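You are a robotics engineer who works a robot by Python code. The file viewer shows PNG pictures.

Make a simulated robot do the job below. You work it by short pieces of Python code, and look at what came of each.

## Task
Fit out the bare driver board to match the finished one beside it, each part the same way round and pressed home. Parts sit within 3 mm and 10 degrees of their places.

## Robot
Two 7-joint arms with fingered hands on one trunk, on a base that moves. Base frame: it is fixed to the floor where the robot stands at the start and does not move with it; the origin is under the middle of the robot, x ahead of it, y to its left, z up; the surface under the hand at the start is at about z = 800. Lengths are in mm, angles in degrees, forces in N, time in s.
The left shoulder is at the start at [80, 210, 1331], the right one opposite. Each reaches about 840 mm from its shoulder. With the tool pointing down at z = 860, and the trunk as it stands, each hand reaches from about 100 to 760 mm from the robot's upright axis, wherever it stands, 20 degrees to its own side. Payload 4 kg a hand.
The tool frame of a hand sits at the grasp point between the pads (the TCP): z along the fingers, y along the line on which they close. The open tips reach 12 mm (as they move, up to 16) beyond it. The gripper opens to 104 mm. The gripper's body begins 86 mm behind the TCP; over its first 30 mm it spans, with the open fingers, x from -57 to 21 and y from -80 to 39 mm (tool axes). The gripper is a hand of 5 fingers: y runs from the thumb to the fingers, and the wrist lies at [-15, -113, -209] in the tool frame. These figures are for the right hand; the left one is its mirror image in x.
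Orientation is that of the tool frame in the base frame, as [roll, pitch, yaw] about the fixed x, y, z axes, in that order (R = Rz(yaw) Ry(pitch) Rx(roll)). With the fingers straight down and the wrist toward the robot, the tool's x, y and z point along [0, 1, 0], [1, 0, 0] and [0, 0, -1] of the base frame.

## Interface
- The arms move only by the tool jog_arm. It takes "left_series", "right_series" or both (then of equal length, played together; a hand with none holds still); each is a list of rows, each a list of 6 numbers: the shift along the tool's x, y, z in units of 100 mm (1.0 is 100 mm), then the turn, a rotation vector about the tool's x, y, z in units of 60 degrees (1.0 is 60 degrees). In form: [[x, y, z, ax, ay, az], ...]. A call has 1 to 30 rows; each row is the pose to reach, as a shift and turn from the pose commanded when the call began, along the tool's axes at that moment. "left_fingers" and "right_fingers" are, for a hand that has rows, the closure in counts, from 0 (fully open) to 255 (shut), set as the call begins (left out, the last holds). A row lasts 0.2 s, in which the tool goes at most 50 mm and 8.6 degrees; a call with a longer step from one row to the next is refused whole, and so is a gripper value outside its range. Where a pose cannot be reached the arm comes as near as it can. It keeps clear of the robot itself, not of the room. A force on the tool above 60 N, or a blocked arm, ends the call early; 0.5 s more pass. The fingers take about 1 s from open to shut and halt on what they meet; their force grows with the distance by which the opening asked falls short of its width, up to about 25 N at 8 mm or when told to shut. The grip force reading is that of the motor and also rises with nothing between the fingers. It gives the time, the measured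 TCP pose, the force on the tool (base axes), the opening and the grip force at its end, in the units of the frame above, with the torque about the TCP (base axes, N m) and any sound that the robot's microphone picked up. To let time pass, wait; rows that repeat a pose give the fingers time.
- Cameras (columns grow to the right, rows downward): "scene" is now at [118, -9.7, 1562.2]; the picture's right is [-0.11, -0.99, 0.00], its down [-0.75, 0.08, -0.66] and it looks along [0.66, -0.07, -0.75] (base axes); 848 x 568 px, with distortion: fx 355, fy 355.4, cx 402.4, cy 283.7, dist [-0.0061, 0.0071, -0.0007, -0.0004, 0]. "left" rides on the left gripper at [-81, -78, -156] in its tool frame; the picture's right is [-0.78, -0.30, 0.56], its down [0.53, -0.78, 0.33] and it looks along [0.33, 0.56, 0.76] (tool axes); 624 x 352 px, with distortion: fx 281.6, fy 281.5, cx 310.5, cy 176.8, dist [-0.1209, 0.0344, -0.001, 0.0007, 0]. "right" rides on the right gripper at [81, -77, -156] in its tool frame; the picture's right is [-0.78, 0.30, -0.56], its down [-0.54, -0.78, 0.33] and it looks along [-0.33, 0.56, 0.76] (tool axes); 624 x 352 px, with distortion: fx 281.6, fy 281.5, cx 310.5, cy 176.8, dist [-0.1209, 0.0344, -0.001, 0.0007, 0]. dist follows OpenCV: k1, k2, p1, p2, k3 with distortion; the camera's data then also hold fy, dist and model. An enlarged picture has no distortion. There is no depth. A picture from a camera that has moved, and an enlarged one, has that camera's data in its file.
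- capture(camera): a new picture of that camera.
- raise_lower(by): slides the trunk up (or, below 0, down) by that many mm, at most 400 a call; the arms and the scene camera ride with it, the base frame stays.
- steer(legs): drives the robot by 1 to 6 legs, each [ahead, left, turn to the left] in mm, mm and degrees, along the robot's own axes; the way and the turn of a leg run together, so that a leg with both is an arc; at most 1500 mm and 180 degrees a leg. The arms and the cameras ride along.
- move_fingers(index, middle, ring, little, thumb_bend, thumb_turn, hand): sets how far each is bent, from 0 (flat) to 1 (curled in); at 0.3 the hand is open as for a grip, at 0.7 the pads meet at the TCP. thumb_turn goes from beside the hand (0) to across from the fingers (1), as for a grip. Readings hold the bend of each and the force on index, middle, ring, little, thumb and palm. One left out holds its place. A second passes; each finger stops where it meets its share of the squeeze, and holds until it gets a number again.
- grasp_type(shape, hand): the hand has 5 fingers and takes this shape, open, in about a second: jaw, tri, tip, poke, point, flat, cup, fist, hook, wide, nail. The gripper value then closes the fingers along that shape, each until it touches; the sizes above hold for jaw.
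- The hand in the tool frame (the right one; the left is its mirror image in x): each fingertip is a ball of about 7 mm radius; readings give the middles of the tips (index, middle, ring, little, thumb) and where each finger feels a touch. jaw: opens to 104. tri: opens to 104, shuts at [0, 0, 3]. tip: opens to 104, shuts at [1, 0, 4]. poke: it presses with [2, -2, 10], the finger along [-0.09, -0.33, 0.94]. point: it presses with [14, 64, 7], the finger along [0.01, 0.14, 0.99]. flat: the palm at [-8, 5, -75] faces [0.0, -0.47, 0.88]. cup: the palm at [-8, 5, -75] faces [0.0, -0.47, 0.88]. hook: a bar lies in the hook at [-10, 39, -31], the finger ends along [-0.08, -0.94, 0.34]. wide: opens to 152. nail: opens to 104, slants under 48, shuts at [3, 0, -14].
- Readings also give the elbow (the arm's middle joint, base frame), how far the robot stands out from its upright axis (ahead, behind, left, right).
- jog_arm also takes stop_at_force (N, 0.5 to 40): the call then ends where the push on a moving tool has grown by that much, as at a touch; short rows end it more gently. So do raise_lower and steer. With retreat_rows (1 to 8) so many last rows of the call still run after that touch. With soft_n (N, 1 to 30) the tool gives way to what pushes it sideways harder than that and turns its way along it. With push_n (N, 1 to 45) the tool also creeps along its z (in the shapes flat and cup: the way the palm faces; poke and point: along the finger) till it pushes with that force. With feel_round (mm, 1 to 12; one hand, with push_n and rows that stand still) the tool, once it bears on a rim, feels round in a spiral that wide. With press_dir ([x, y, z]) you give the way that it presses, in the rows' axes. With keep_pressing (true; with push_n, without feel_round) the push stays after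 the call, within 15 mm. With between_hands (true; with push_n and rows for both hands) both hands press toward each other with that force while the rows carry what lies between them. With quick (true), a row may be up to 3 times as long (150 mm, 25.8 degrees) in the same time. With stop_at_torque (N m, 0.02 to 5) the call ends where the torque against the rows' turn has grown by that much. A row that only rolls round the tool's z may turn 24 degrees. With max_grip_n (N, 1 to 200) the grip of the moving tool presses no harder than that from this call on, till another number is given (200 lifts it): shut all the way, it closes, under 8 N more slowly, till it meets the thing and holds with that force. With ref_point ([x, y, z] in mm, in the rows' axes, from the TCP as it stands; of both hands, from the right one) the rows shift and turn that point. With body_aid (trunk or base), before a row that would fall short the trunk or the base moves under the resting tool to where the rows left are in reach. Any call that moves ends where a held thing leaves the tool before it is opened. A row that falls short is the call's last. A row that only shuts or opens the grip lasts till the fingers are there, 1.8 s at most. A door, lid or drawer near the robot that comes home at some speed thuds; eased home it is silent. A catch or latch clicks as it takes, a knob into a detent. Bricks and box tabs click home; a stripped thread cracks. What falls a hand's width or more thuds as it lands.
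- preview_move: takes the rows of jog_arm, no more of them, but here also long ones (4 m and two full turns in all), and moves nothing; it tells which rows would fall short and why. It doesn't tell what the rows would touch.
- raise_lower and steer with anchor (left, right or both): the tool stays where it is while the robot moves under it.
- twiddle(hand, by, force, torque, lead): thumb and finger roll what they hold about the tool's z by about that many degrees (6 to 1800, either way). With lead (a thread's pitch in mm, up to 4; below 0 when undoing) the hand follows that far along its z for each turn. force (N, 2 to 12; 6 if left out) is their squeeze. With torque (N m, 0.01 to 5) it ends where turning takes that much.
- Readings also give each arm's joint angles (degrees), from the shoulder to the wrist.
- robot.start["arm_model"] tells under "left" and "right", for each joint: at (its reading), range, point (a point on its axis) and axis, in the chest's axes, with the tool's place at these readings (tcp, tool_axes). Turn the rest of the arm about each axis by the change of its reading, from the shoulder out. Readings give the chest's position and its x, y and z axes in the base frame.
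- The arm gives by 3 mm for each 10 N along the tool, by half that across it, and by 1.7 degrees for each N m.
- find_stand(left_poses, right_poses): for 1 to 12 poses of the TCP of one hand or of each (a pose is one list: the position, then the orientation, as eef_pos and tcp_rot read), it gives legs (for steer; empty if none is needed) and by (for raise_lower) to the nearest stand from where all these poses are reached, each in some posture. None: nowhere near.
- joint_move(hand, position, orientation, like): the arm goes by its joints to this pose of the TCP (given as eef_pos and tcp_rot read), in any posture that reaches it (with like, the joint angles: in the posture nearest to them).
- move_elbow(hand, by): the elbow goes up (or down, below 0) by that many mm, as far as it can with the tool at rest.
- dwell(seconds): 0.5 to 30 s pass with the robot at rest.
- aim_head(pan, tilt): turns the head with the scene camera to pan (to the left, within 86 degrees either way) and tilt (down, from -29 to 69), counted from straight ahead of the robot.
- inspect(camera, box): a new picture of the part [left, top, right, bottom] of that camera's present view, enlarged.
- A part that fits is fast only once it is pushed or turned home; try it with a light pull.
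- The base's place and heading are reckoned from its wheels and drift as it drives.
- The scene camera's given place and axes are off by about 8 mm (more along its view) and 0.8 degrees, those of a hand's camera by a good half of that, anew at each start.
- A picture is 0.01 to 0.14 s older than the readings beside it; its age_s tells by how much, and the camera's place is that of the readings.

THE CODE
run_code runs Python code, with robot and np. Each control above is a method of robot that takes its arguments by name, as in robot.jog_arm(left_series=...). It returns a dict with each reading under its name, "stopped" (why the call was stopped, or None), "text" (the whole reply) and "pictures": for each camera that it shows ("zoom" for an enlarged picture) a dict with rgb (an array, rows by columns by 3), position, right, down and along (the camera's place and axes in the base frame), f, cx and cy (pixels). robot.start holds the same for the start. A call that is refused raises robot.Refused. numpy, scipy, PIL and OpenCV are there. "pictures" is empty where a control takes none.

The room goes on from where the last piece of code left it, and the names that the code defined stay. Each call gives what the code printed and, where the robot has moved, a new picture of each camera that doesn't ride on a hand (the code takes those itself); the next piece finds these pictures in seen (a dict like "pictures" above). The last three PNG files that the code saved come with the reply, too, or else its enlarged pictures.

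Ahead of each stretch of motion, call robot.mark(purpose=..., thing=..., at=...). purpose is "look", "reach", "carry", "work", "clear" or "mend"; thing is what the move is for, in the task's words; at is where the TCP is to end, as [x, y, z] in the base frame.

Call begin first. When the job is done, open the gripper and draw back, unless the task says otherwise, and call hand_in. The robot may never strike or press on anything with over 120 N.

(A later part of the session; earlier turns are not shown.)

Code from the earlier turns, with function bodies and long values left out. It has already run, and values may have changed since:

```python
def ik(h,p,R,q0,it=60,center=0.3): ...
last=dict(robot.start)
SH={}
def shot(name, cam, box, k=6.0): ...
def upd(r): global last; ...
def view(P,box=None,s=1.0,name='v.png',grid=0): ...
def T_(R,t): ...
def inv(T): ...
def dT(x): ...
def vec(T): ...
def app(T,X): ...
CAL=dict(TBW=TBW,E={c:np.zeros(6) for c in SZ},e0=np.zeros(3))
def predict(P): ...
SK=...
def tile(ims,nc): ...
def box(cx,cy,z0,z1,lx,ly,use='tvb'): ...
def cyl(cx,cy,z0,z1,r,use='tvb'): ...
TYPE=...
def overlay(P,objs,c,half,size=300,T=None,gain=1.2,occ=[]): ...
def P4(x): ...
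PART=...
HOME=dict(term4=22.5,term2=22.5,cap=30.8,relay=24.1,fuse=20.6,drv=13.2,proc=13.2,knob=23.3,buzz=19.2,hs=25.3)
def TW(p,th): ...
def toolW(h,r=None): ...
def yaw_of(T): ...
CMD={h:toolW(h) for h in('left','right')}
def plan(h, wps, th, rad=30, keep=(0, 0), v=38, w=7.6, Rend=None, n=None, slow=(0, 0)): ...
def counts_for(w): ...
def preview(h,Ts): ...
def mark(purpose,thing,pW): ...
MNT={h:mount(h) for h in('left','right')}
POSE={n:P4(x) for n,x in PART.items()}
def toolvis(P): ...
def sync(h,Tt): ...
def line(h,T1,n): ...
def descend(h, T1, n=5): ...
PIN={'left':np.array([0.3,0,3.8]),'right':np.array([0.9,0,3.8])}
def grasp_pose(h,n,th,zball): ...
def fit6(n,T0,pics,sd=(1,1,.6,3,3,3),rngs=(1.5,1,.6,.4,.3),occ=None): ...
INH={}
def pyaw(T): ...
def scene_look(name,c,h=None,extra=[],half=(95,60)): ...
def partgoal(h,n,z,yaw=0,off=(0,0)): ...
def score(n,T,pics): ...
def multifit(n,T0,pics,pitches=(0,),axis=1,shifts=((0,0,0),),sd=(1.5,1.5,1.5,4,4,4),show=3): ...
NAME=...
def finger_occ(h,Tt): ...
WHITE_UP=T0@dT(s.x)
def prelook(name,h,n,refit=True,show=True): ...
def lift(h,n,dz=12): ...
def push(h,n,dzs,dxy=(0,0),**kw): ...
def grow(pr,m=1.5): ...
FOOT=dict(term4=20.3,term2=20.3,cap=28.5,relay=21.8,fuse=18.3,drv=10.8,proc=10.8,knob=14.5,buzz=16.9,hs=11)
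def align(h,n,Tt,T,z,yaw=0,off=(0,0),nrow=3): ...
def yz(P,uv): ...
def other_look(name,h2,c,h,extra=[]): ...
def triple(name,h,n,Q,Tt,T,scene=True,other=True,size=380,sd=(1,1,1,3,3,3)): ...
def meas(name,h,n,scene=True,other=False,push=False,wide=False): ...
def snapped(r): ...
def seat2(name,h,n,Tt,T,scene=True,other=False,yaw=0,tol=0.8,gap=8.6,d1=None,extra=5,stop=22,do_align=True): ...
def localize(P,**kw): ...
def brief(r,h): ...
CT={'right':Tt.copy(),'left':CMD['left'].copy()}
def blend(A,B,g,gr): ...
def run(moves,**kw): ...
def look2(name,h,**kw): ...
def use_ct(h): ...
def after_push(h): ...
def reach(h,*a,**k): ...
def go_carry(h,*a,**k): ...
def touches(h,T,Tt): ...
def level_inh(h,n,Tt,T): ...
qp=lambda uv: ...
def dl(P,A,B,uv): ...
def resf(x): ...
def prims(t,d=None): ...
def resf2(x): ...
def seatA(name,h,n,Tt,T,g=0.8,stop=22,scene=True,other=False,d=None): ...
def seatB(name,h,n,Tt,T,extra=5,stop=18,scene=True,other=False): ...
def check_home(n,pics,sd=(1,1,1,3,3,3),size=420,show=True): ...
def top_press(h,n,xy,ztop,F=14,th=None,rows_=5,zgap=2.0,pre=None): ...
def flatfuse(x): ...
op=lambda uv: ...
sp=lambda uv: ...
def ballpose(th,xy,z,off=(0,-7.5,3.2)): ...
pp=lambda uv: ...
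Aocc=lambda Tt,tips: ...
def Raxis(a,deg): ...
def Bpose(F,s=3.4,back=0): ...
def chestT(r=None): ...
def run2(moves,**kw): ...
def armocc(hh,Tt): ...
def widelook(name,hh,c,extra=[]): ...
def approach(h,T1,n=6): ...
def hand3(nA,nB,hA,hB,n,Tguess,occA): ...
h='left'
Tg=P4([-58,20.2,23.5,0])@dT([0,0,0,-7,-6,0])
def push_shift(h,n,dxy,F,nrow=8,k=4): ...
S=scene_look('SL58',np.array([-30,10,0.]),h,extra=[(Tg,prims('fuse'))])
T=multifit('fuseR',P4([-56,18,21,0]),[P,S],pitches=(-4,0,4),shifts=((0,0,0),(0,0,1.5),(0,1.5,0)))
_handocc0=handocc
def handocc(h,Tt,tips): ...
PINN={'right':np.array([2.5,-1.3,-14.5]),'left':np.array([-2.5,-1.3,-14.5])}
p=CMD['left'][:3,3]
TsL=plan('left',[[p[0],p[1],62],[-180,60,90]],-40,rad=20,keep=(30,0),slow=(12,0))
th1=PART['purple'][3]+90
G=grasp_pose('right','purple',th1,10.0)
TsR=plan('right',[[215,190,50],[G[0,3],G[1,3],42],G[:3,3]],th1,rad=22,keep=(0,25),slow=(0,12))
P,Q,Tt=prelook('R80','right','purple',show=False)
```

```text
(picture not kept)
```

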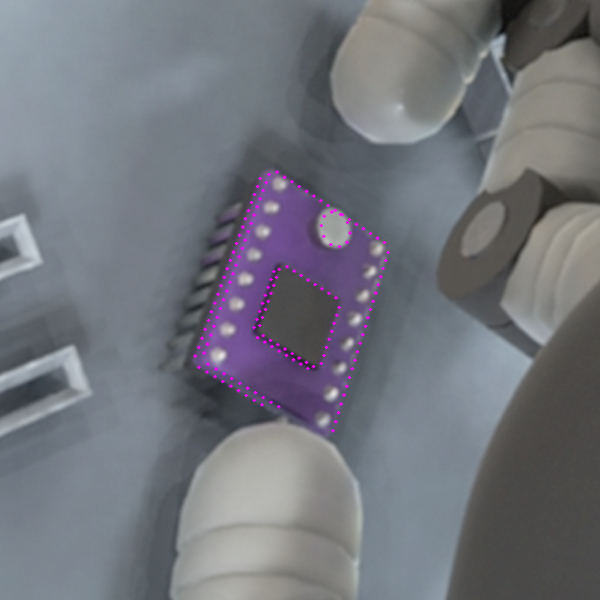

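```python
def _look2(name,h,skip=(),extra=[]):
    P=shot(name,h,(225,120,624,352) if h=='left' else (0,120,399,352),3); P['T']=predict(P)
    nail=last[h+'_fingertips'][0][2]<-7
    if nail:
        q=app(inv(MNT[h]@dT(CAL['E'][h])),PIN[h]+[0,0,9]); xy=q[:2]/q[2]; r2=xy@xy; u,v=xy*(1-0.1209*r2+0.0344*r2*r2)*281.6+[310.5,176.8]; bx=[u-52,v-54,u+52,v+54]
    else: bx=[262,178,366,286] if h=='left' else [255,178,359,286]
    Q=shot(name+'z',h,bx,6)
    localize(P,skip=skip,extra=extra); Q['T']=P['T']; P['z']=Q; Tt=toolvis(P); return P,Q,Tt
h='right'; n='purple'; sync(h,Tt); G=grasp_pose(h,n,PART[n][3]+90,PART[n][2]+3.8); mark('reach',NAME[n],G[:3,3])
r=run2({h:([G,G],None)})
P,Q,Tt=look2('R81',h); print(app(inv(POSE[n])@Tt,PIN[h]))
r=run2({h:([G],255)},max_grip_n=7); print(r['right_fingertips'],r.get('right_touch'))
P,Q,Tt=look2('R82',h,skip=[n]); Q['occ']=finger_occ(h,Tt)
T,x,info=fit6(n,POSE[n],[Q],sd=(1.5,1.5,.5,4,4,4),rngs=(2,1.5,1,.6,.4,.3)); print(x,score(n,T,[Q])); touches(h,T,Tt); print([app(inv(T)@Tt,last[h+'_fingertips'][i]).round(1) for i in(0,4)])
O=other_look('OR82','left',T[:3,3],'right')
view(tile([overlay(p,[(T,prims('drv'))],T[:3,3],24,size=520,gain=1.4,occ=Q['occ']) for p in (Q,O) if p is not None],2))
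```

```text
r t 247.5 W [254.7 256.   -5.5] F [0.1, 0.5, 0.0] w 34.3 ff 0.0 0.0 0.0 q [0, 21, -19, 80, -28, -87, 70] 
  tool [253.3 256.1  -5.7] th -48.0 vs CT [0.1 0.4 0.1] [-0.31 -0.14  0.09]
[-0.32 -0.19  3.67]
r t 249.0 W [254.3 255.9  -5. ] F [-0.8, 0.7, 0.6] w 15.6 ff 5.6 0.0 5.1 q [0, 21, -19, 80, -28, -87, 70] 
[[3.5, 13.6, -14.3], [-7.8, -4.2, -51.3], [-24.0, -6.5, -58.2], [-35.7, -8.4, -65.1], [3.1, -17.3, -15.3]] [[1.8, 9.2, -9.8], None, None, None, [4.8, -11.7, -10.1]]
  tool [253.  256.   -5.4] th -48.0 vs CT [-0.2  0.2  0.4] [-0.03 -0.07  0.  ]
[-0.17 -1.05 -0.11  0.28 -0.29 -0.8 ] (np.float64(94.90493211996922), np.int64(115))
   touch [[-10.4, 1.3, -0.5], None, [10.6, -1.4, -0.3]]
[array([-14.7,  -0.4,   4. ]), array([16.2,  0.4,  4.8])]
   not in view 360.9387846875764 -55.01080384680259
at 249 s; pictures: scene, v.png
```

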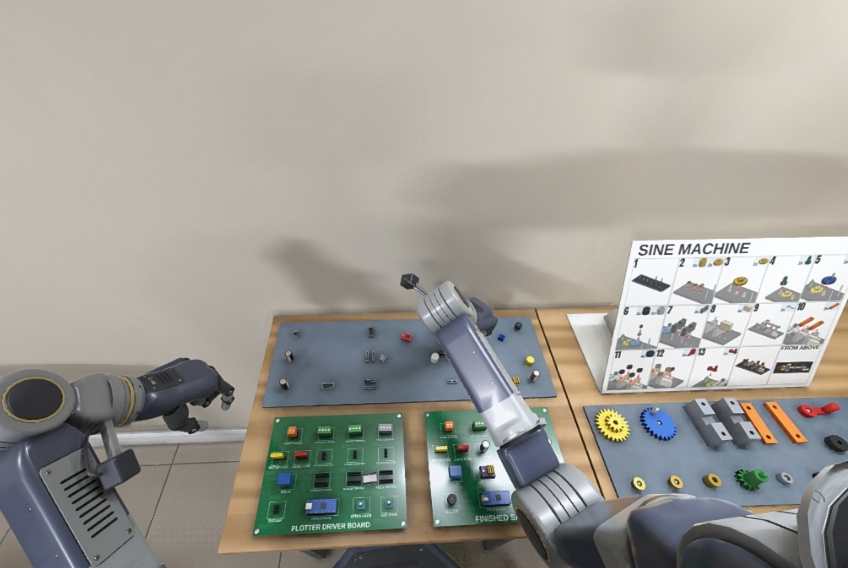

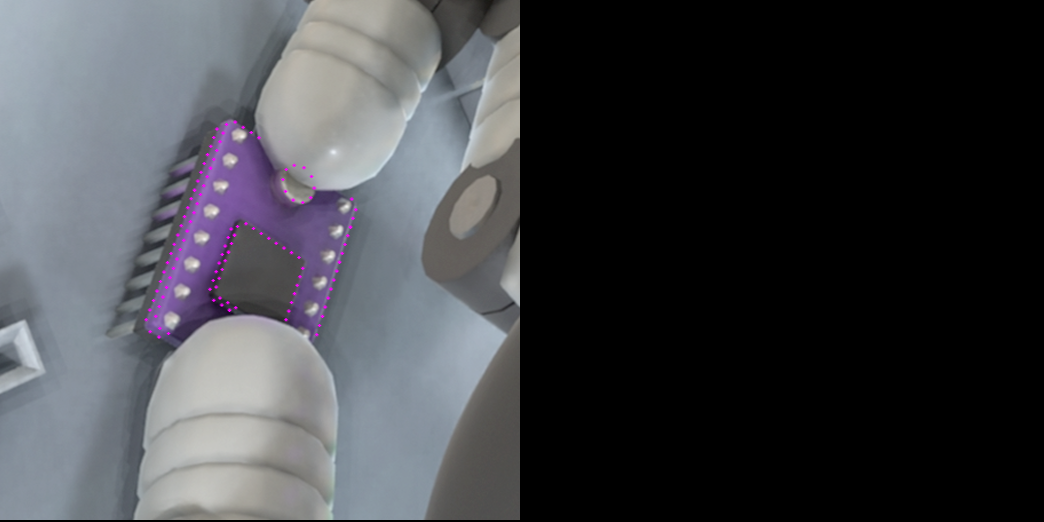

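```python
INH[h]=inv(Tt)@T; use_ct(h); L=lift(h,n,14)
r=run2({h:(L+[L[-1]],None)}); print(r['right_fingertips'],r.get('right_touch'))
def meas_n(name,h,n,scene=True,sd=(1,1,1,4,4,4),pitches=(0,),size=450):
    Tg=CT[h]@INH[h]; Tg[2,3]+=toolW(h)[2,3]-CT[h][2,3] if abs(last[h+'_force'][2])>2 else 0; t=TYPE[n]
    P,Q,Tt=look2(name,h,extra=[(Tg,grow(prims(t)))]); Q['occ']=finger_occ(h,Tt); pics=[Q]; T0=Tt@INH[h]
    if scene:
        c=np.array([np.clip(T0[0,3],-30,40),np.clip(T0[1,3],-10,10),0.]) if T0[1,3]<90 and T0[0,3]<120 else np.array([T0[0,3],min(T0[1,3]-30,200),0])
        S=scene_look('S'+name,c,h,extra=[(T0,prims(t))]); S['occ']=finger_occ(h,Tt); pics.append(S)
    T=multifit(n,T0,pics,pitches=pitches,shifts=((0,0,0),(0,0,1.2),(0,0,-1.2)),sd=sd,show=1)
    print('  in-hand change',vec(inv(T0)@T).round(1),'scores',[np.round(score(n,T,[p])).tolist() for p in pics],'balls',[app(inv(T)@Tt,last[h+'_fingertips'][i]).round(1) for i in(0,4)])
    print('  off',(T[:2,3]-SK[n]).round(2),'foot',(app(T,[0,0,-FOOT[t]])-[*SK[n],0]).round(2))
    view(tile([overlay(p,[(T,prims(t))],T[:3,3]-[0,0,4],22,size=size,gain=1.4,occ=p['occ']) for p in pics],len(pics))); return P,Q,Tt,T
P,Q,Tt,T=meas_n('R83',h,n,scene=False,sd=(1,1,.5,4,4,4))
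```

```text
r t 250.0 W [253.  255.8   8.6] F [-0.6, 0.7, -0.3] w 13.0 ff 6.7 0.1 5.8 q [0, 22, -19, 82, -28, -90, 68] 
[[3.5, 13.6, -14.3], [-8.6, -2.9, -55.1], [-24.3, -5.8, -62.5], [-35.9, -6.8, -66.8], [2.8, -15.6, -14.5]] [[1.8, 9.2, -9.0], None, None, None, [4.7, -12.1, -9.1]]
  tool [252.6 256.2   8.2] th -48.0 vs CT [-0.5  0.3 -0.2] [-0.03 -0.03  0.04]
   cand [ 67. 110.] [248.98 258.43  18.7 ] yaw -139.5 tilt [-1.18  2.72]
  in-hand change [ 0.1 -0.8  0.1  2.6 -0.6 -0.7] scores [[67.0, 110.0]] balls [array([-14.8,   0.4,   4. ]), array([14.4,  1.8,  3.7])]
  off [268.98 276.43] foot [269.2  275.91   7.92]
at 250 s; pictures: scene, v.png
```

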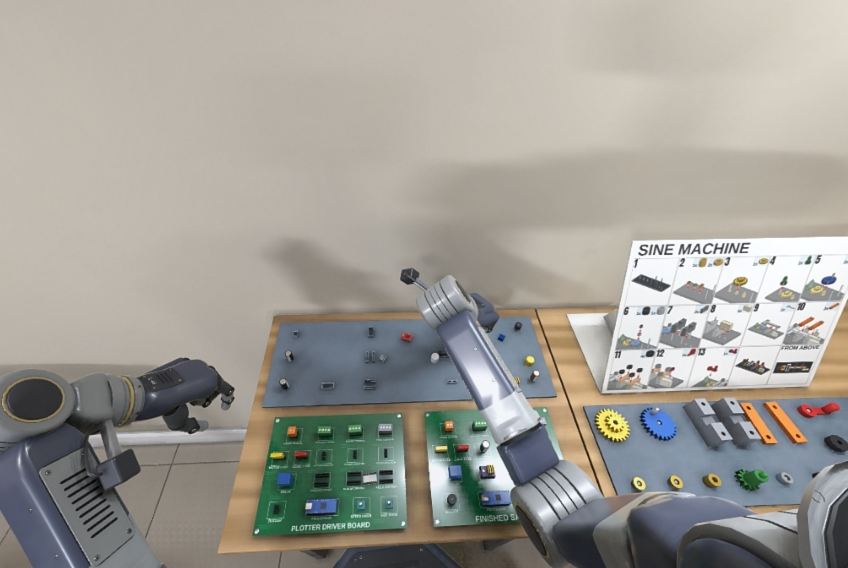

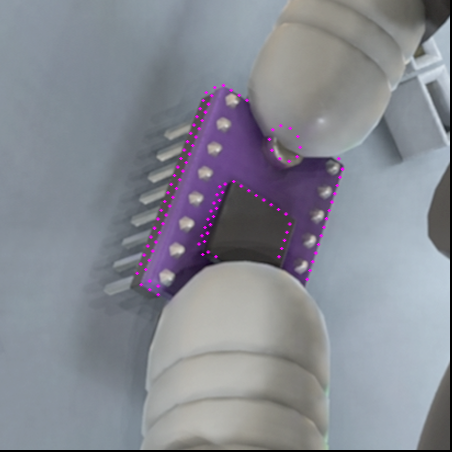

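```python
T=multifit(n,T,[Q],pitches=(-5,0,5),shifts=((0,0,0),(0,0,-1),(0,0,-2)),sd=(1,1,.7,4,4,4),show=3)
INH[h]=inv(Tt)@T; print(INH[h][:3,3]); use_ct(h)
Tg=partgoal(h,n,25.0); th=yaw_of(Tg); print(th,Tg[:3,3],np.degrees(Tg[:2,2]))
p=CMD[h][:3,3]
Ts=plan(h,[[p[0]-5,p[1]-8,45],[Tg[0,3],Tg[1,3],48],Tg[:3,3]],th,rad=22,keep=(10,25),Rend=Tg[:3,:3],w=8.0,slow=(0,3)); print(len(Ts),preview(h,Ts)[:100])
mark('carry',NAME[n],Tg[:3,3])
r=run2({h:((Ts+[Ts[-1]]*2)[:30],None)}); print(r['right_fingertips'],r.get('right_touch'))
P,Q,Tt,T=meas_n('R84',h,n,pitches=(-4,0,4))
```

```text
cand [ 68.5 112. ] [248.54 258.42  19.25] yaw -139.8 tilt [-0.38  2.82]
   cand [ 68.1 112. ] [248.63 258.42  19.15] yaw -139.7 tilt [-0.5   2.78]
   cand [ 67.8 112. ] [248.7  258.42  19.05] yaw -139.7 tilt [-0.64  2.77]
[  4.32  -1.56 -11.05]
91.70884167466633 [-21.98 -14.18  13.83] [-1.53 -2.32]
25 every row is in reach
right fingertips at the last pose, as now bent (base frame): [[619.0, 145.0, 8
r t 256.0 W [-21.1 -15.   12.6] F [-0.1, 0.0, -0.2] w 13.3 ff 8.2 0.0 7.0 q [-9, 5, -34, 102, 30, -78, -42] 
[[3.5, 13.6, -14.3], [-8.6, -2.9, -55.1], [-24.3, -5.8, -62.5], [-35.9, -6.8, -66.8], [2.8, -15.0, -14.8]] [[2.1, 9.3, -9.0], None, None, None, [5.4, -12.2, -9.1]]
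  tool [-21.5 -15.6  13.2] th 91.6 vs CT [ 0.5 -1.5 -0.6] [ 0.25 -0.08 -0.07]
   cand [135.2 202. ] [-20.25 -18.36  23.41] yaw 1.6 tilt [0.51 2.99]
  in-hand change [-0.7  1.1 -1.  -3.2  0.6  1.7] scores [[84.0, 101.0], [51.0, 101.0]] balls [array([-14.4,  -0.5,   4.4]), array([14.2,  0.2,  4.5])]
  off [-0.25 -0.36] foot [-0.35 -0.92 12.63]
at 256 s; pictures: scene, v.png
```

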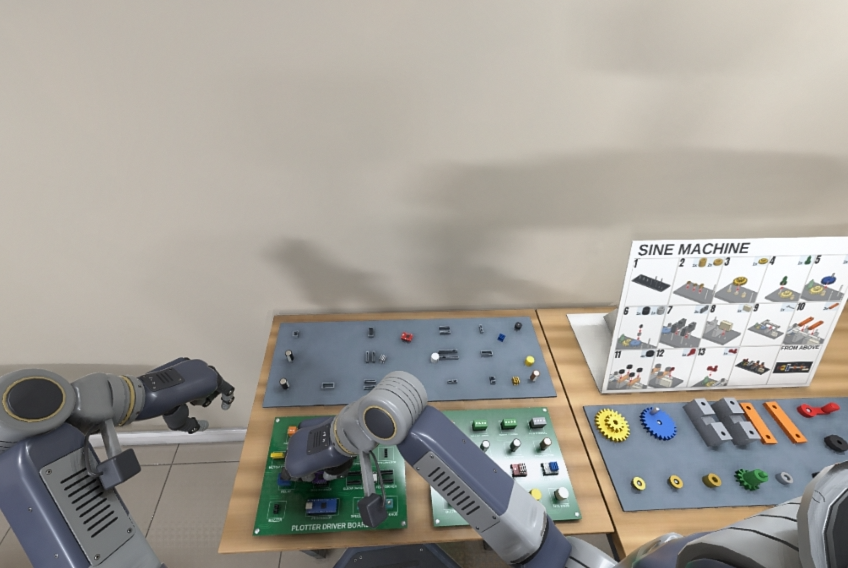

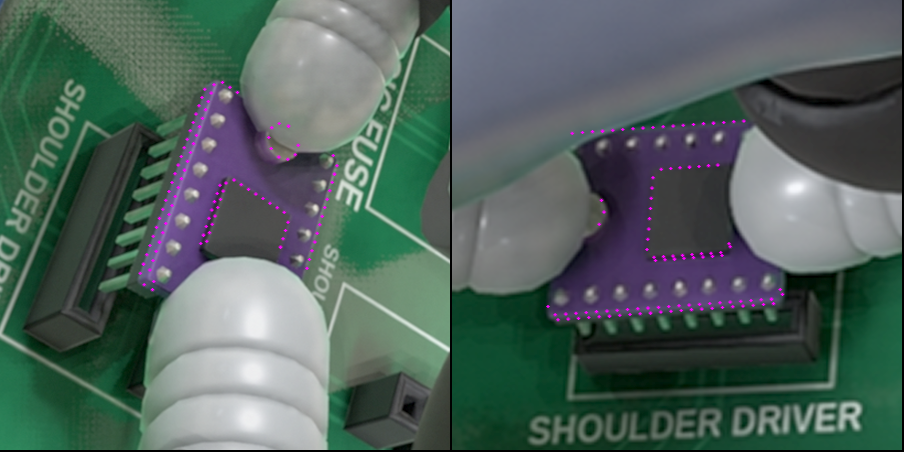

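```python
r=align(h,n,Tt,T,22.0)
P,Q,Tt,T=meas_n('R85',h,n)
O=other_look('OR85','left',np.array([-45,-18,20.]),'right')
pins=[box(x,s*6.35,-10.8,-4.1,0.6,0.6,'v') for x in np.arange(8)*2.54-8.89 for s in(-1,1)]
print(handocc(h,Tt,last['right_fingertips'])[0][1][6])
ims=[overlay(Q,[(T,pins)],T[:3,3]-[0,6,8],16,size=500,gain=1.6,occ=[(T,prims('drv'))]),overlay(SH['SR85'],[(T,pins)],T[:3,3]-[0,6,8],16,size=500,gain=1.6,occ=[(T,prims('drv'))])]
if O is not None: ims.append(overlay(O,[],np.array([-45,-18,20.]),42,size=500,gain=1.4))
view(tile(ims,3))
```

```text
r t 257.1 W [-22.6 -14.   11.4] F [0.1, -0.6, -0.4] w 13.3 ff 8.1 0.1 7.1 q [-10, 3, -34, 103, 26, -76, -41] 
  tool [-21.3 -14.3  11.8] th 90.3 vs CT [ 0.1 -0.5 -0.5] [0.11 0.01 0.24]
   cand [123.1 208. ] [-19.77 -17.96  22.6 ] yaw 0.5 tilt [0.32 0.63]
  in-hand change [ 0.4 -0.4  0.7 -0.6  0.3  0.2] scores [[86.0, 105.0], [37.0, 103.0]] balls [array([-14.8,  -0.1,   3.6]), array([13.8,  0.5,  3.8])]
  off [0.23 0.04] foot [ 0.17 -0.08 11.8 ]
('sph', array([  3.5,  33.6, -25.3]), np.float64(9.0))
at 257 s; pictures: scene, v.png
```

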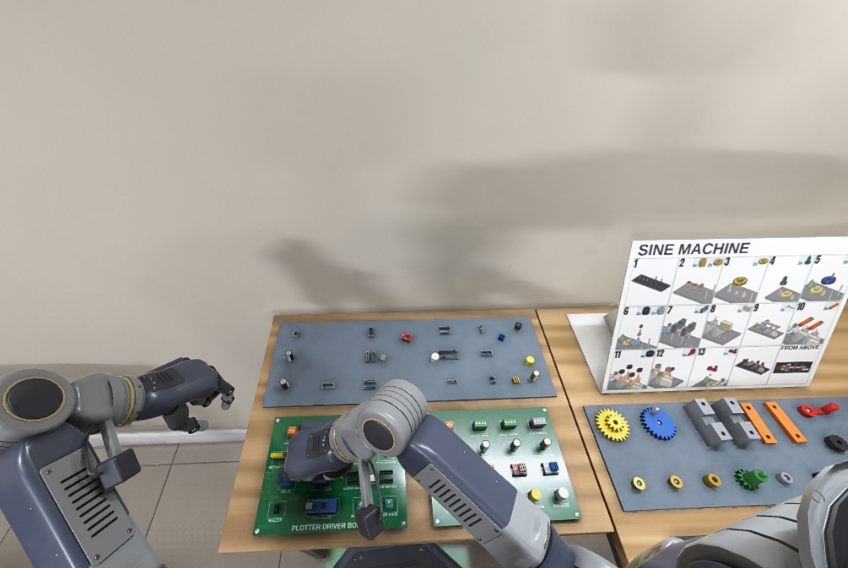

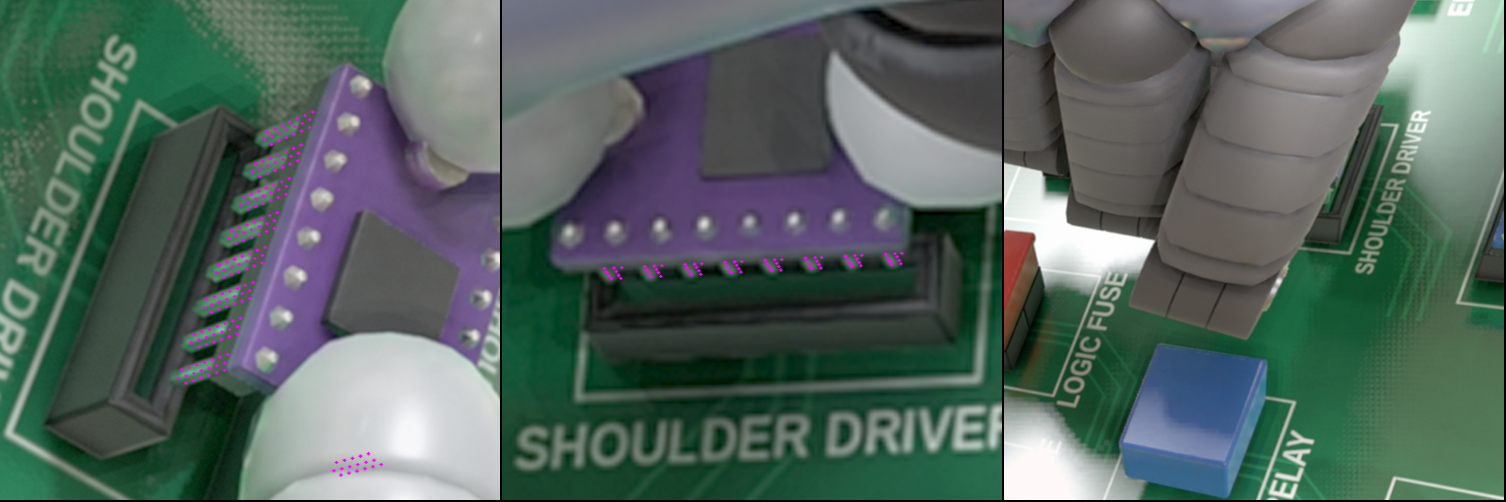

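```python
def pushA(name,h,n,Tt,T,g=0.8,stop=24,d=None,grip=None,bias=(0,0),**kw):
    t=TYPE[n]; f=app(T,[0,0,-FOOT[t]])[:2]-SK[n]
    sync(h,Tt); CT[h]=Tt.copy(); INH[h]=inv(Tt)@T; d=d or (T[2,3]-HOME[t]-0.3); k=int(np.ceil((d-1)/2.4)); T0=CMD[h].copy()
    dz=[0.2,0.6]+list(np.linspace(0.6,d,k+1)[1:]); w=np.clip((np.array(dz)-3)/(d-3),0,1)
    Ts=[T_(T0[:3,:3],T0[:3,3]+np.r_[-g*f+np.array(bias)*a,-z]) for z,a in zip(dz,w)]; mark('work',NAME[n],Ts[-1][:3,3])
    r=run({h:(Ts,None)},stop_at_force=stop,**({'max_grip_n':grip} if grip else {})); ok=snapped(r)
    if r['stopped']: after_push(h)
    P,Q,Tt,T=meas_n(name,h,n,**kw); INH[h]=inv(Tt)@T; print('SNAP' if ok else 'no snap'); return ok,P,Q,Tt,T
def pushB(name,h,n,Tt,T,extra=3,stop=18,g=0.9,**kw):
    t=TYPE[n]; d=T[2,3]-HOME[t]+extra; k=int(np.ceil(d/2.2)); e=T[:2,3]-SK[n]
    r=push(h,n,[0.3]+list(np.linspace(0,d,k+1)[1:])+[d],-g*e,stop_at_force=stop); ok=snapped(r)
    if r['stopped']: after_push(h)
    P,Q,Tt,T=meas_n(name,h,n,**kw); INH[h]=inv(Tt)@T; print('SNAP' if ok else 'no snap'); return ok,P,Q,Tt,T
ok,P,Q,Tt,T=pushA('R86',h,n,Tt,T,grip=11,bias=(0,-0.5),pitches=(-4,0,4)); print(last['right_fingertips'],last.get('right_touch'))
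```

```text
r t 258.7 W [-21.2 -13.    7.4] F [0.0, -0.7, 8.8] w 14.0 ff 18.3 0.0 13.2 q [-10, 3, -34, 102, 26, -75, -42] 
  tool [-20.8 -14.1   7.6] th 90.3 vs CT [0.6 0.7 4.9] [ 0.19  0.29 -0.01]
   cand [128.3 214. ] [-19.47 -18.04  18.78] yaw -0.7 tilt [-0.6   2.14]
  in-hand change [-0.2 -0.3  0.4 -1.7 -1.2 -1.2] scores [[92.0, 108.0], [36.0, 106.0]] balls [array([-14.5,   0.6,   3.2]), array([13.5,  1.8,  4. ])]
  off [ 0.53 -0.04] foot [ 0.64 -0.44  7.99]
no snap
[[2.7, 13.5, -13.9], [-8.0, -3.2, -53.0], [-25.3, -5.5, -61.3], [-35.9, -7.0, -66.5], [2.0, -14.5, -15.6]] [[2.8, 9.6, -9.8], None, None, None, [2.6, -10.7, -10.7]]
at 259 s; pictures: scene, v.png
```

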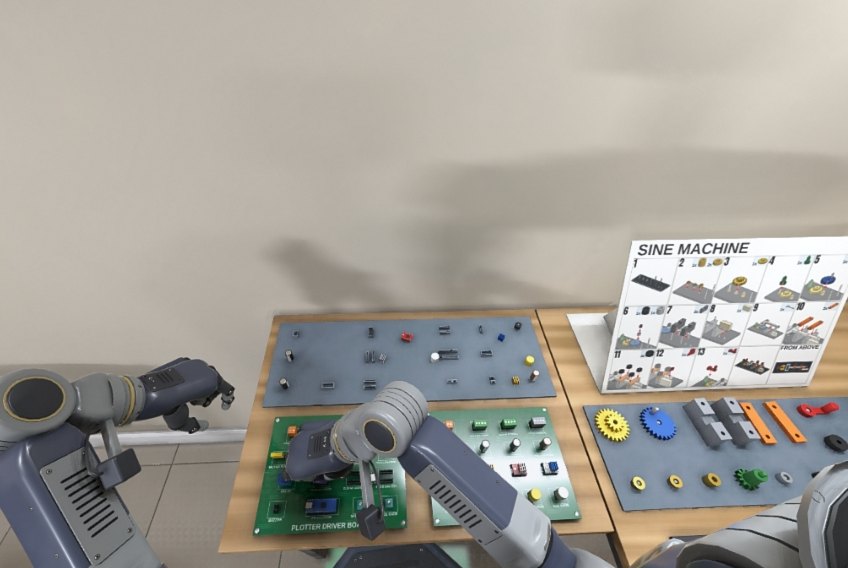

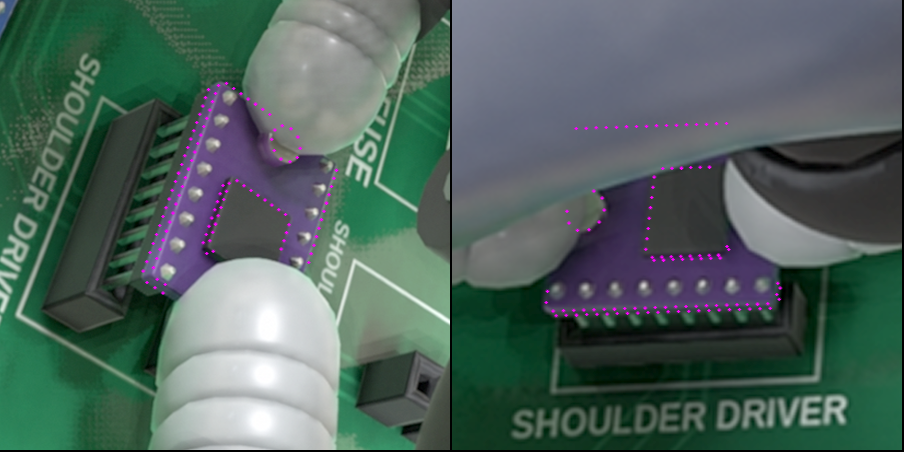

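```python
T[1,3]+=0.8
ok,P,Q,Tt,T=pushB('R87',h,n,Tt,T,extra=4,stop=18,pitches=(-4,0,4)); print(last['right_fingertips'],last.get('right_touch'))
```

```text
r t 260.3 W [-21.1 -14.    1.3] F [-0.6, -4.5, 18.0] w 15.0 ff 16.1 0.0 23.0 q [-10, 2, -34, 101, 26, -74, -43] ['heard: snap']
   tips [2.7, 13.5, -13.9] [2.0, -14.5, -15.6] mean F None
  tool [-21.3 -14.    1.5] th 90.3 vs CT [0.6 1.4 8.3] [ 0.29  0.5  -0.03]
   cand [130.8 219. ] [-19.65 -18.3   13.39] yaw -0.5 tilt [0.29 2.12]
  in-hand change [ 0.2 -0.3  0.8 -0.1  0.7  0.2] scores [[92.0, 110.0], [39.0, 109.0]] balls [array([-14.8,   1. ,   2.2]), array([13.3,  2. ,  3.4])]
  off [ 0.35 -0.3 ] foot [ 0.29 -0.7   2.6 ]
SNAP
[[2.7, 13.5, -13.9], [-7.8, -3.1, -53.3], [-25.3, -5.5, -61.3], [-35.9, -7.0, -66.5], [2.0, -14.5, -15.6]] [[3.0, 9.7, -12.3], None, None, None, [2.8, -12.5, -9.3]]
at 260 s; pictures: scene, v.png
```

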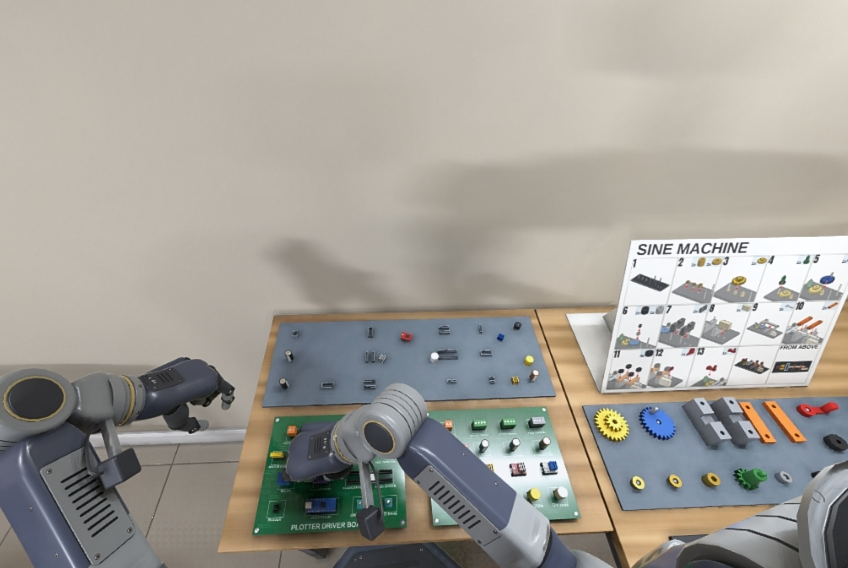

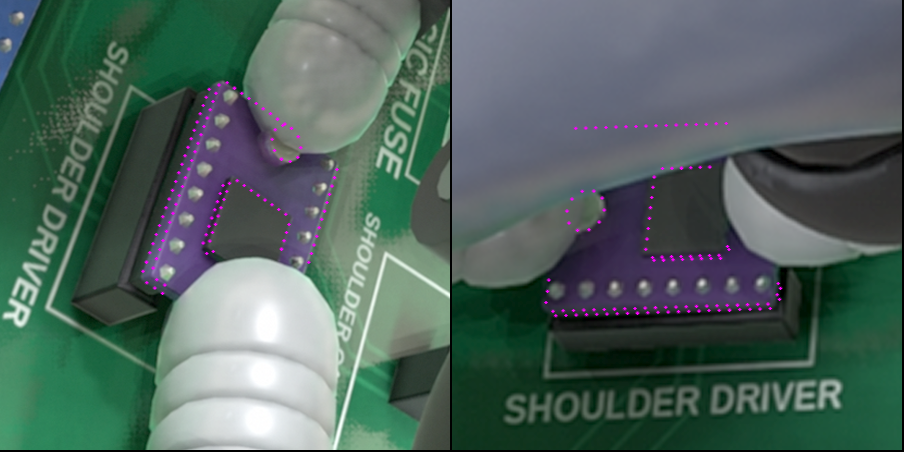

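```python
def release_n(h,n,opening,up=22,dxy=(0,0)):
    Fz=max(0,last[h+'_force'][2]); T0=CMD[h].copy(); d=0.42*Fz; mark('clear',NAME[n],T0[:3,3]+[0,0,d+up]); at=lambda z,a=0:T_(T0[:3,:3],T0[:3,3]+[dxy[0]*a,dxy[1]*a,z])
    if d>1.5: run2({h:([at(d*0.6),at(d)],None)})
    r=run2({h:([at(d,.5),at(d+0.5,1),at(d+up*0.4,1),at(d+up,1)],counts_for(opening))},max_grip_n=10); POSE[n]=P4([*SK[n],HOME[TYPE[n]],0]); return r
r=release_n(h,n,29,up=24,dxy=(0.8,0.5))
P,Q,Tt=look2('R88',h,skip=[n]); P['occ']=finger_occ(h,Tt)
S=scene_look('SR88',np.array([10,-10,0.]),h,extra=[(POSE[n],prims('drv'))])
T=check_home(n,[P,S],show=False)
print(WHITE_UP.round(2))
OL=other_look('OR88','left',np.array([58,-30,5.]),'right')
ims=[overlay(P,[(T,prims('drv'))],T[:3,3],24,size=450,gain=1.4),overlay(SH['SR67'],[],np.array([60,-35,5.]),45,size=450,gain=1.4)]
view(tile(ims,2))
def chestW():
    Rc=np.array(last['chest axes']).T; return inv(CAL['TBW'])@T_(Rc,last['chest position'])
def ikW(h,T,q0=None):
    C=chestW(); M=inv(C)@T; q,err,mg,pt=ik(h,M[:3,3],M[:3,:3],q0 if q0 is not None else last[h+'_joint angles']); return q.round().astype(int).tolist(),round(err,1),round(mg),app(C,pt[3]).round().tolist(),app(C,pt[5]).round().tolist()
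def Dpose(p,az,e):
    z=np.array([np.cos(np.radians(az))*np.cos(np.radians(e)),np.sin(np.radians(az))*np.cos(np.radians(e)),np.sin(np.radians(e))]); y=np.cross(z,[0,0,-1.]); y/=np.linalg.norm(y); x=np.cross(y,z); return T_(np.stack([x,y,z],1),p)
def A_of(D): R=np.stack([D[:3,0],D[:3,1],D[:3,2]],1); return T_(R,app(D,[0,0,-6.4])-R@PINN['left'])
def B_of(D,hgt=3.8): R=np.stack([-D[:3,1],-D[:3,0],-D[:3,2]],1); return T_(R,app(D,[0,0,hgt])-R@PINN['right'])
for p in([70,110,165],[90,60,165]):
  for az in(-20,0,15):
    D=Dpose(p,az,12); print(p,az,'A',ikW('left',A_of(D)),'\n      B',ikW('right',B_of(D)))
print(D.round(2),np.linalg.det(B_of(D)[:3,:3]))
```

```text
r t 260.9 W [-21.7 -13.7   2.7] F [1.4, 0.3, 3.5] w 13.6 ff 14.1 0.1 16.9 q [-10, 2, -34, 102, 26, -74, -42] 
r t 262.8 W [-21.2 -13.1  25.1] F [-0.5, -1.0, 0.6] w 30.2 ff 0.0 0.0 0.0 q [-10, 4, -34, 105, 26, -78, -39] 
  tool [-20.5 -14.5  25.7] th 90.3 vs CT [0.6 0.4 1. ] [ 0.06  0.03 -0.05]
  home check purple [ 0.17  0.    0.16 -2.05  0.58 -0.11] [[122.0, 164.0], [54.0, 113.0]]
[[ -0.99  -0.07   0.07  57.97]
 [ -0.07   1.     0.01 -19.  ]
 [ -0.08  -0.    -1.     1.81]
 [  0.     0.     0.     1.  ]]
[70, 110, 165] -20 A ([-1, 3, 3, 80, 101, -80, -1], np.float64(0.0), 35, [-117.0, -228.0, 118.0], [-150.0, 71.0, 106.0]) 
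      B ([20, -7, -17, 88, 117, -74, -108], np.float64(0.0), 41, [292.0, -247.0, 124.0], [280.0, 52.0, 97.0])
[70, 110, 165] 0 A ([10, -11, -11, 93, 104, -59, -8], np.float64(0.0), 54, [-102.0, -301.0, 128.0], [-123.0, -2.0, 106.0]) 
      B ([12, 8, -12, 74, 117, -90, -99], np.float64(0.0), 25, [307.0, -172.0, 120.0], [288.0, 128.0, 97.0])
[70, 110, 165] 15 A ([26, -23, -25, 99, 105, -48, -19], np.float64(0.0), 43, [-57.0, -344.0, 149.0], [-87.0, -48.0, 106.0]) 
      B ([13, 19, -19, 61, 120, -101, -96], np.float64(0.0), 14, [319.0, -112.0, 130.0], [276.0, 183.0, 97.0])
[90, 60, 165] -20 A ([1, -6, -3, 89, 101, -77, -2], np.float64(0.0), 38, [-114.0, -279.0, 123.0], [-130.0, 21.0, 106.0]) 
      B ([19, -17, -10, 95, 115, -81, -107], np.float64(0.0), 34, [277.0, -295.0, 138.0], [300.0, 2.0, 97.0])
[90, 60, 165] 0 A ([17, -22, -17, 99, 102, -61, -12], np.float64(0.0), 44, [-75.0, -349.0, 148.0], [-103.0, -52.0, 106.0]) 
      B ([14, -2, -8, 84, 114, -95, -97], np.float64(0.0), 20, [298.0, -222.0, 120.0], [308.0, 78.0, 97.0])
[90, 60, 165] 15 A ([28, -35, -25, 103, 104, -52, -25], np.float64(0.0), 31, [-24.0, -386.0, 182.0], [-67.0, -98.0, 106.0]) 
      B ([21, 9, -20, 73, 117, -104, -93], np.float64(0.0), 11, [315.0, -166.0, 120.0], [296.0, 133.0, 97.0])
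[[  0.2   -0.26   0.94  90.  ]
 [  0.05   0.97   0.25  60.  ]
 [ -0.98   0.     0.21 165.  ]
 [  0.     0.     0.     1.  ]] 1.0000000000000002
at 263 s; pictures: scene, v.png
```

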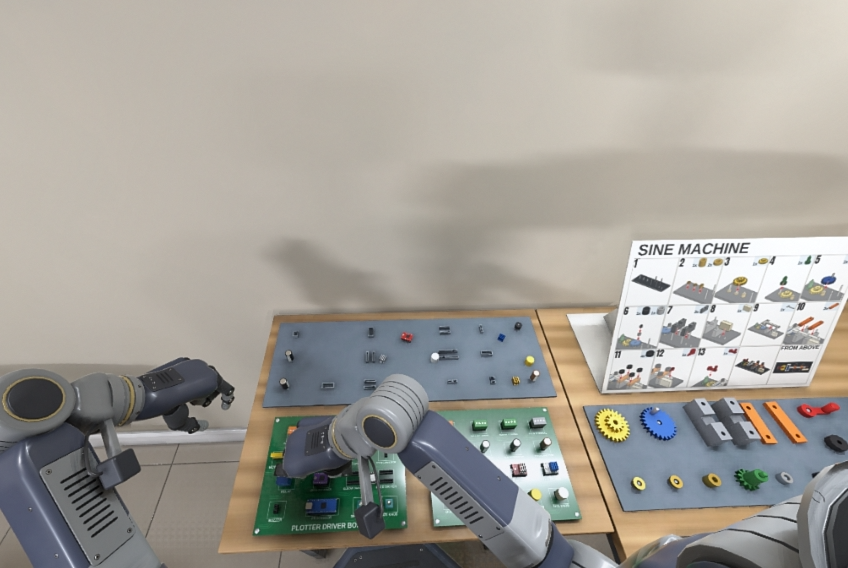

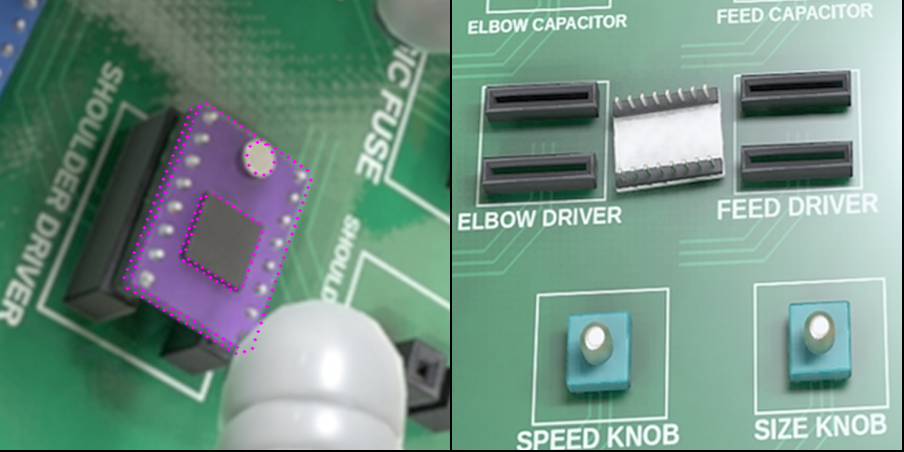

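```python
D=Dpose([80,90,165],-12,12); TBr=B_of(D,hgt=38)
mark('mend',NAME['white'],np.r_[WHITE_UP[:2,3],0])
r=upd(robot.grasp_type(shape='nail',hand='left')); PIN['left']=PINN['left']
use_ct('right'); use_ct('left')
TsR=line('right',TBr,15); print(preview('right',TsR)[:60])
thW=np.degrees(np.arctan2(-WHITE_UP[1,0],-WHITE_UP[0,0])); G=TW([0,0,0],thW); G[:3,3]=np.r_[WHITE_UP[:2,3]+[-0.3,0],13.0]-G[:3,:3]@PIN['left']; print(thW,G[:3,3])
TsL=plan('left',[[G[0,3]-15,G[1,3]+3,50],[G[0,3],G[1,3],30],G[:3,3]],thW,rad=22,keep=(0,30),slow=(0,14)); print(len(TsL),preview('left',TsL)[:60])
r=run2({'right':(TsR,counts_for(32)),'left':([CMD['left']]*6+TsL+[TsL[-1]]*2,counts_for(26))},max_grip_n=5); print(r['left_fingertips'],r['right_elbow'])
h='left'; n='white'; POSE[n]=None
P,Q,Tt=look2('L59',h,extra=[(WHITE_UP,[box(0,0,-11,1,24,18)])]); Q['occ']=finger_occ(h,Tt)
strips=[box(0,s*6.35,-4.1,-1.6,20.3,2.5) for s in(-1,1)]+[box(0,0,-1.6,0,22.1,16.1)]
print([app(inv(WHITE_UP)@Tt,last[h+'_fingertips'][i]).round(1) for i in(0,4)])
view(overlay(P,[(WHITE_UP,strips+pins)],WHITE_UP[:3,3]+[0,0,6],28,size=640,gain=1.2))
```

```text
every row is in reach
right fingertips at the last pose, as 
4.1456920359768485 [ 55.08 -17.88  -1.5 ]
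14 every row is in reach
left fingertips at the last pose, as n
r t 269.0 W [103.   88.6 171. ] F [0.4, 0.1, 0.1] w 30.0 ff 0.1 0.1 0.1 q [22, -7, -9, 89, 114, -89, -98] 
l t 269.0 W [ 55.  -17.1  -1.2] F [0.5, -0.8, 0.5] w 25.7 ff 0.0 0.0 0.0 q [13, -35, -51, 116, -46, -61, 35] 
[[-2.6, 20.4, -13.2], [9.0, -3.9, -46.9], [25.1, -6.7, -56.3], [35.8, -8.6, -61.2], [-3.1, -21.0, -15.3]] [366.2, -158.2, 938.2]
  tool [ 55.6 -17.2  -0. ] th 3.9 vs CT [0.5 0.7 1.5] [-0.31 -0.11 -0.2 ]
[array([ -1.3,  22.4, -11.2]), array([ -1.8, -19. , -13.5])]
at 269 s; pictures: scene, v.png
```

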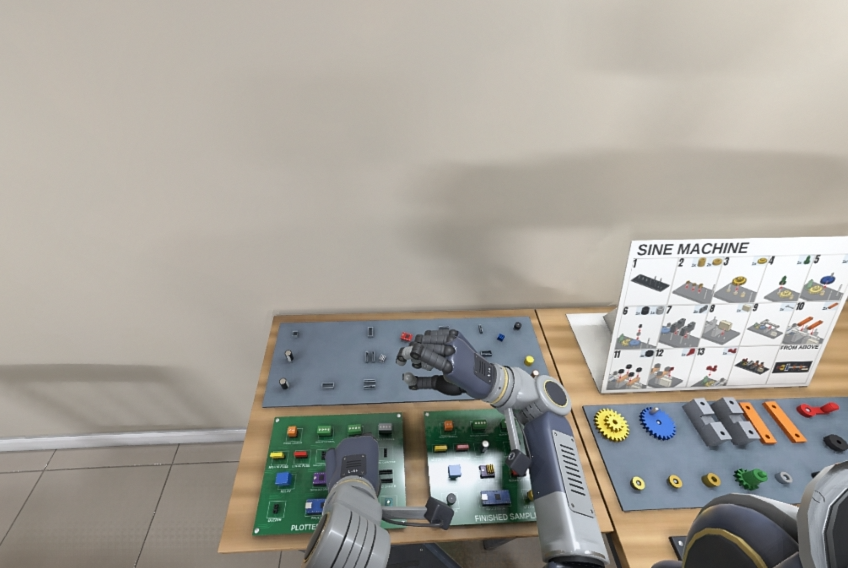

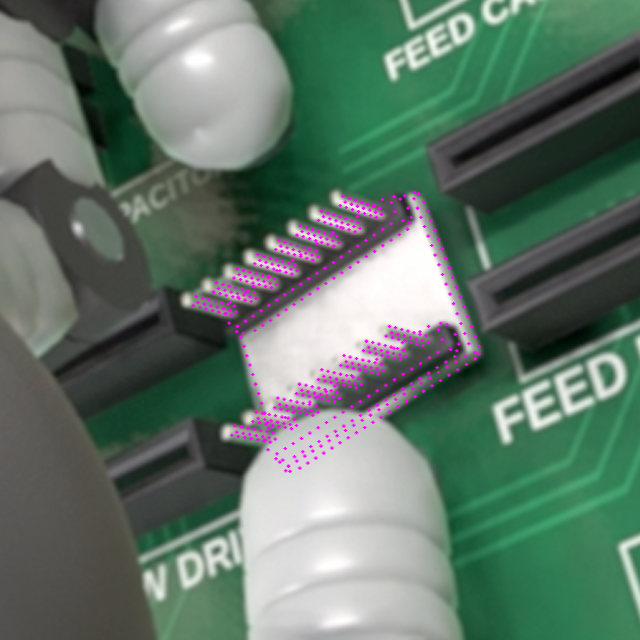

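```python
sync(h,Tt); CT[h]=Tt.copy(); G=Tt.copy(); G[:3,3]+=[-1.0,-1.5,-4.0]; mark('mend',NAME[n],G[:3,3]-[0,0,2])
r=run2({h:(descend(h,G,3),None)})
r=run2({h:([G]*4,None)},push_n=3); print(r['left_fingertips'],r.get('left_touch'))
after_push(h); G=CMD[h].copy()
r=run2({h:([G]*8,255)},push_n=3,max_grip_n=5); print(r['left_fingertips'],r.get('left_touch'))
_p0=prims
def prims(t,d=None):
    if t=='drvU': return [box(0,0,-1.6,0,22.1,16.11,'tb')]+[box(0,s*6.35,-4.1,-1.6,20.3,2.5,'bv') for s in(-1,1)]+[box(x,s*6.35,-10.8,-4.1,0.6,0.6,'v') for x in (np.arange(8)*2.54-8.89)[[0,2,5,7]] for s in(-1,1)]+[box(2.04,0,0,1.0,7.83,7.83,'tb'),cyl(-7.93,.13,0,2.04,1.8,'t')]
    return _p0(t,d)
TYPE['whiteU']='drvU'; FOOT['drvU']=10.8; SK['whiteU']=SK['white']
P,Q,Tt=look2('L60',h,extra=[(WHITE_UP,[box(0,0,-11,1,24,18)])]); Q['occ']=finger_occ(h,Tt)
T=multifit('whiteU',WHITE_UP,[Q],pitches=(-4,0,4),shifts=((0,0,0),(0,1,0),(0,-1,0)),sd=(1,1,.5,4,4,4),show=2); print(vec(inv(WHITE_UP)@T).round(1)); touches(h,T,Tt)
print([app(inv(T)@Tt,last[h+'_fingertips'][i]).round(1) for i in(0,4)])
view(overlay(Q,[(T,prims('drvU'))],T[:3,3]+[0,0,5],22,size=560,gain=1.2,occ=Q['occ']))
```

```text
l t 270.1 W [ 55.8 -18.8  -3.6] F [-1.1, 0.2, 0.0] w 25.7 ff 0.0 0.0 0.1 q [13, -36, -50, 116, -46, -60, 35] 
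l t 271.1 W [ 55.  -17.3  -6.4] F [0.2, 0.3, 4.3] w 25.8 ff 2.5 0.0 1.5 q [13, -36, -50, 115, -47, -59, 36] 
[[-2.8, 19.9, -13.7], [9.0, -3.9, -46.9], [25.1, -6.7, -56.3], [35.8, -8.6, -61.2], [-3.1, -21.0, -15.3]] [[-6.3, 16.2, -6.3], None, None, None, [7.0, -41.9, -15.1]]
l t 273.0 W [ 53.9 -18.2  -4.9] F [0.1, 0.2, 4.0] w 10.3 ff 8.8 0.0 6.9 q [13, -35, -50, 115, -46, -59, 36] 
[[-3.1, 12.1, -12.6], [8.5, -3.7, -55.8], [25.1, -7.4, -63.5], [36.1, -7.2, -67.8], [-3.3, -13.9, -14.9]] [[-3.2, 9.3, -8.9], None, None, None, [-3.1, -9.3, -11.7]]
Traceback (most recent call last):
  File "code139", line 8, in _look2
    localize(P,skip=skip,extra=extra); Q['T']=P['T']; P['z']=Q; Tt=toolvis(P); return P,Q,Tt
    ~~~~~~~~^^^^^^^^^^^^^^^^^^^^^^^^^
  File "code93", line 4, in localize
    def localize(P,**kw): return _localize(P,quiet=True,**kw)
                                 ~~~~~~~~~^^^^^^^^^^^^^^^^^^^
  File "code25", line 21, in localize
    h=P['cam']; T0=P['T'].copy(); objs=[(T,p,n) for T,p,n in statics(skip) if visible(T[:3,3],P,2)]
                                                             ~~~~~~~^^^^^^
  File "code25", line 12, in statics
    o+=[(P4([SK[n][0]+270,SK[n][1]+0.2,HOME[TYPE[n]],0]),prims(TYPE[n]),'x_'+n) for n in SK if TYPE[n] not in('hs','drv')]
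                                       ~~~~^^^^^^^^^
KeyError: 'drvU'
at 273 s; pictures: scene, 2009_zoom.png, 2010_zoom.png, 2011_zoom.png
```

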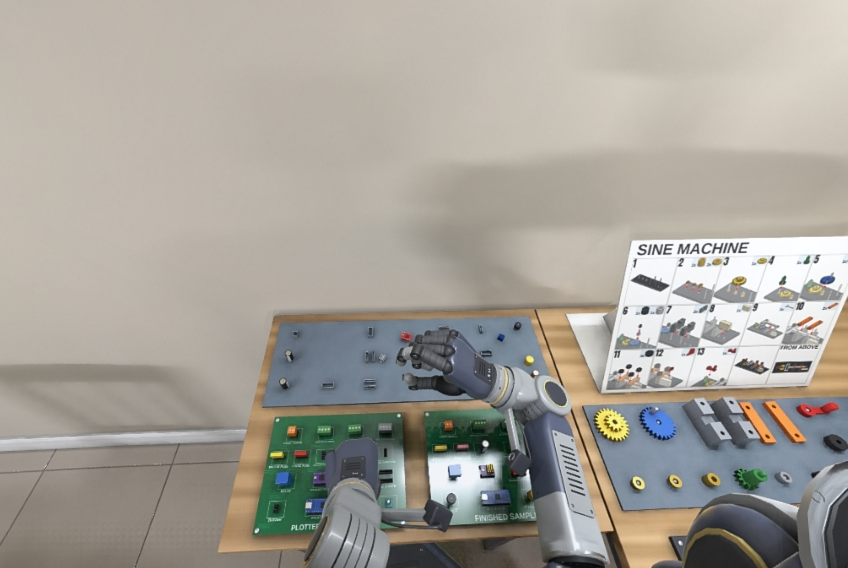

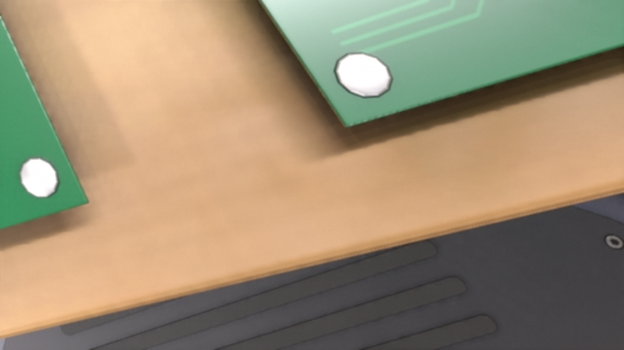

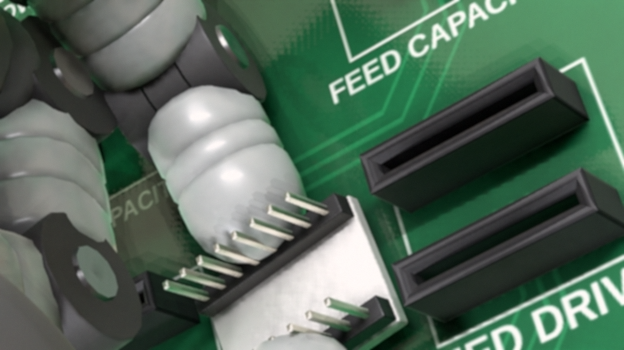

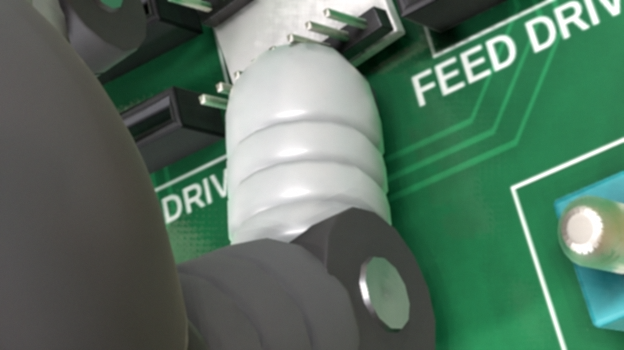

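```python
del SK['whiteU']
P,Q,Tt=look2('L60',h,extra=[(WHITE_UP,[box(0,0,-11,1,24,18)])]); Q['occ']=finger_occ(h,Tt)
T=multifit('whiteU',WHITE_UP,[Q],pitches=(-4,0,4),shifts=((0,0,0),(0,1,0),(0,-1,0)),sd=(1,1,.5,4,4,4),show=2); print(vec(inv(WHITE_UP)@T).round(1)); touches(h,T,Tt)
print([app(inv(T)@Tt,last[h+'_fingertips'][i]).round(1) for i in(0,4)])
view(overlay(Q,[(T,prims('drvU'))],T[:3,3]+[0,0,5],22,size=560,gain=1.2,occ=Q['occ']))
```

```text
tool [ 54.5 -18.2  -6.3] th 4.0 vs CT [-0.1  0.6  2.1] [ 0.13 -0.03  0.03]
   cand [178.2 238. ] [ 58.18 -19.3    2.1 ] yaw -174.1 tilt [1.92 1.43]
   cand [176.5 237. ] [ 58.25 -19.33   2.19] yaw -174.1 tilt [2.12 1.51]
[-0.2 -0.3 -0.3 -1.3  2.3 -1.7]
   touch [[-0.0, 10.7, -0.2], None, [0.6, -7.8, -3.5]]
[array([-0.1, 13.6, -3.9]), array([  0.5, -12.3,  -6.8])]
at 273 s; pictures: v.png
```

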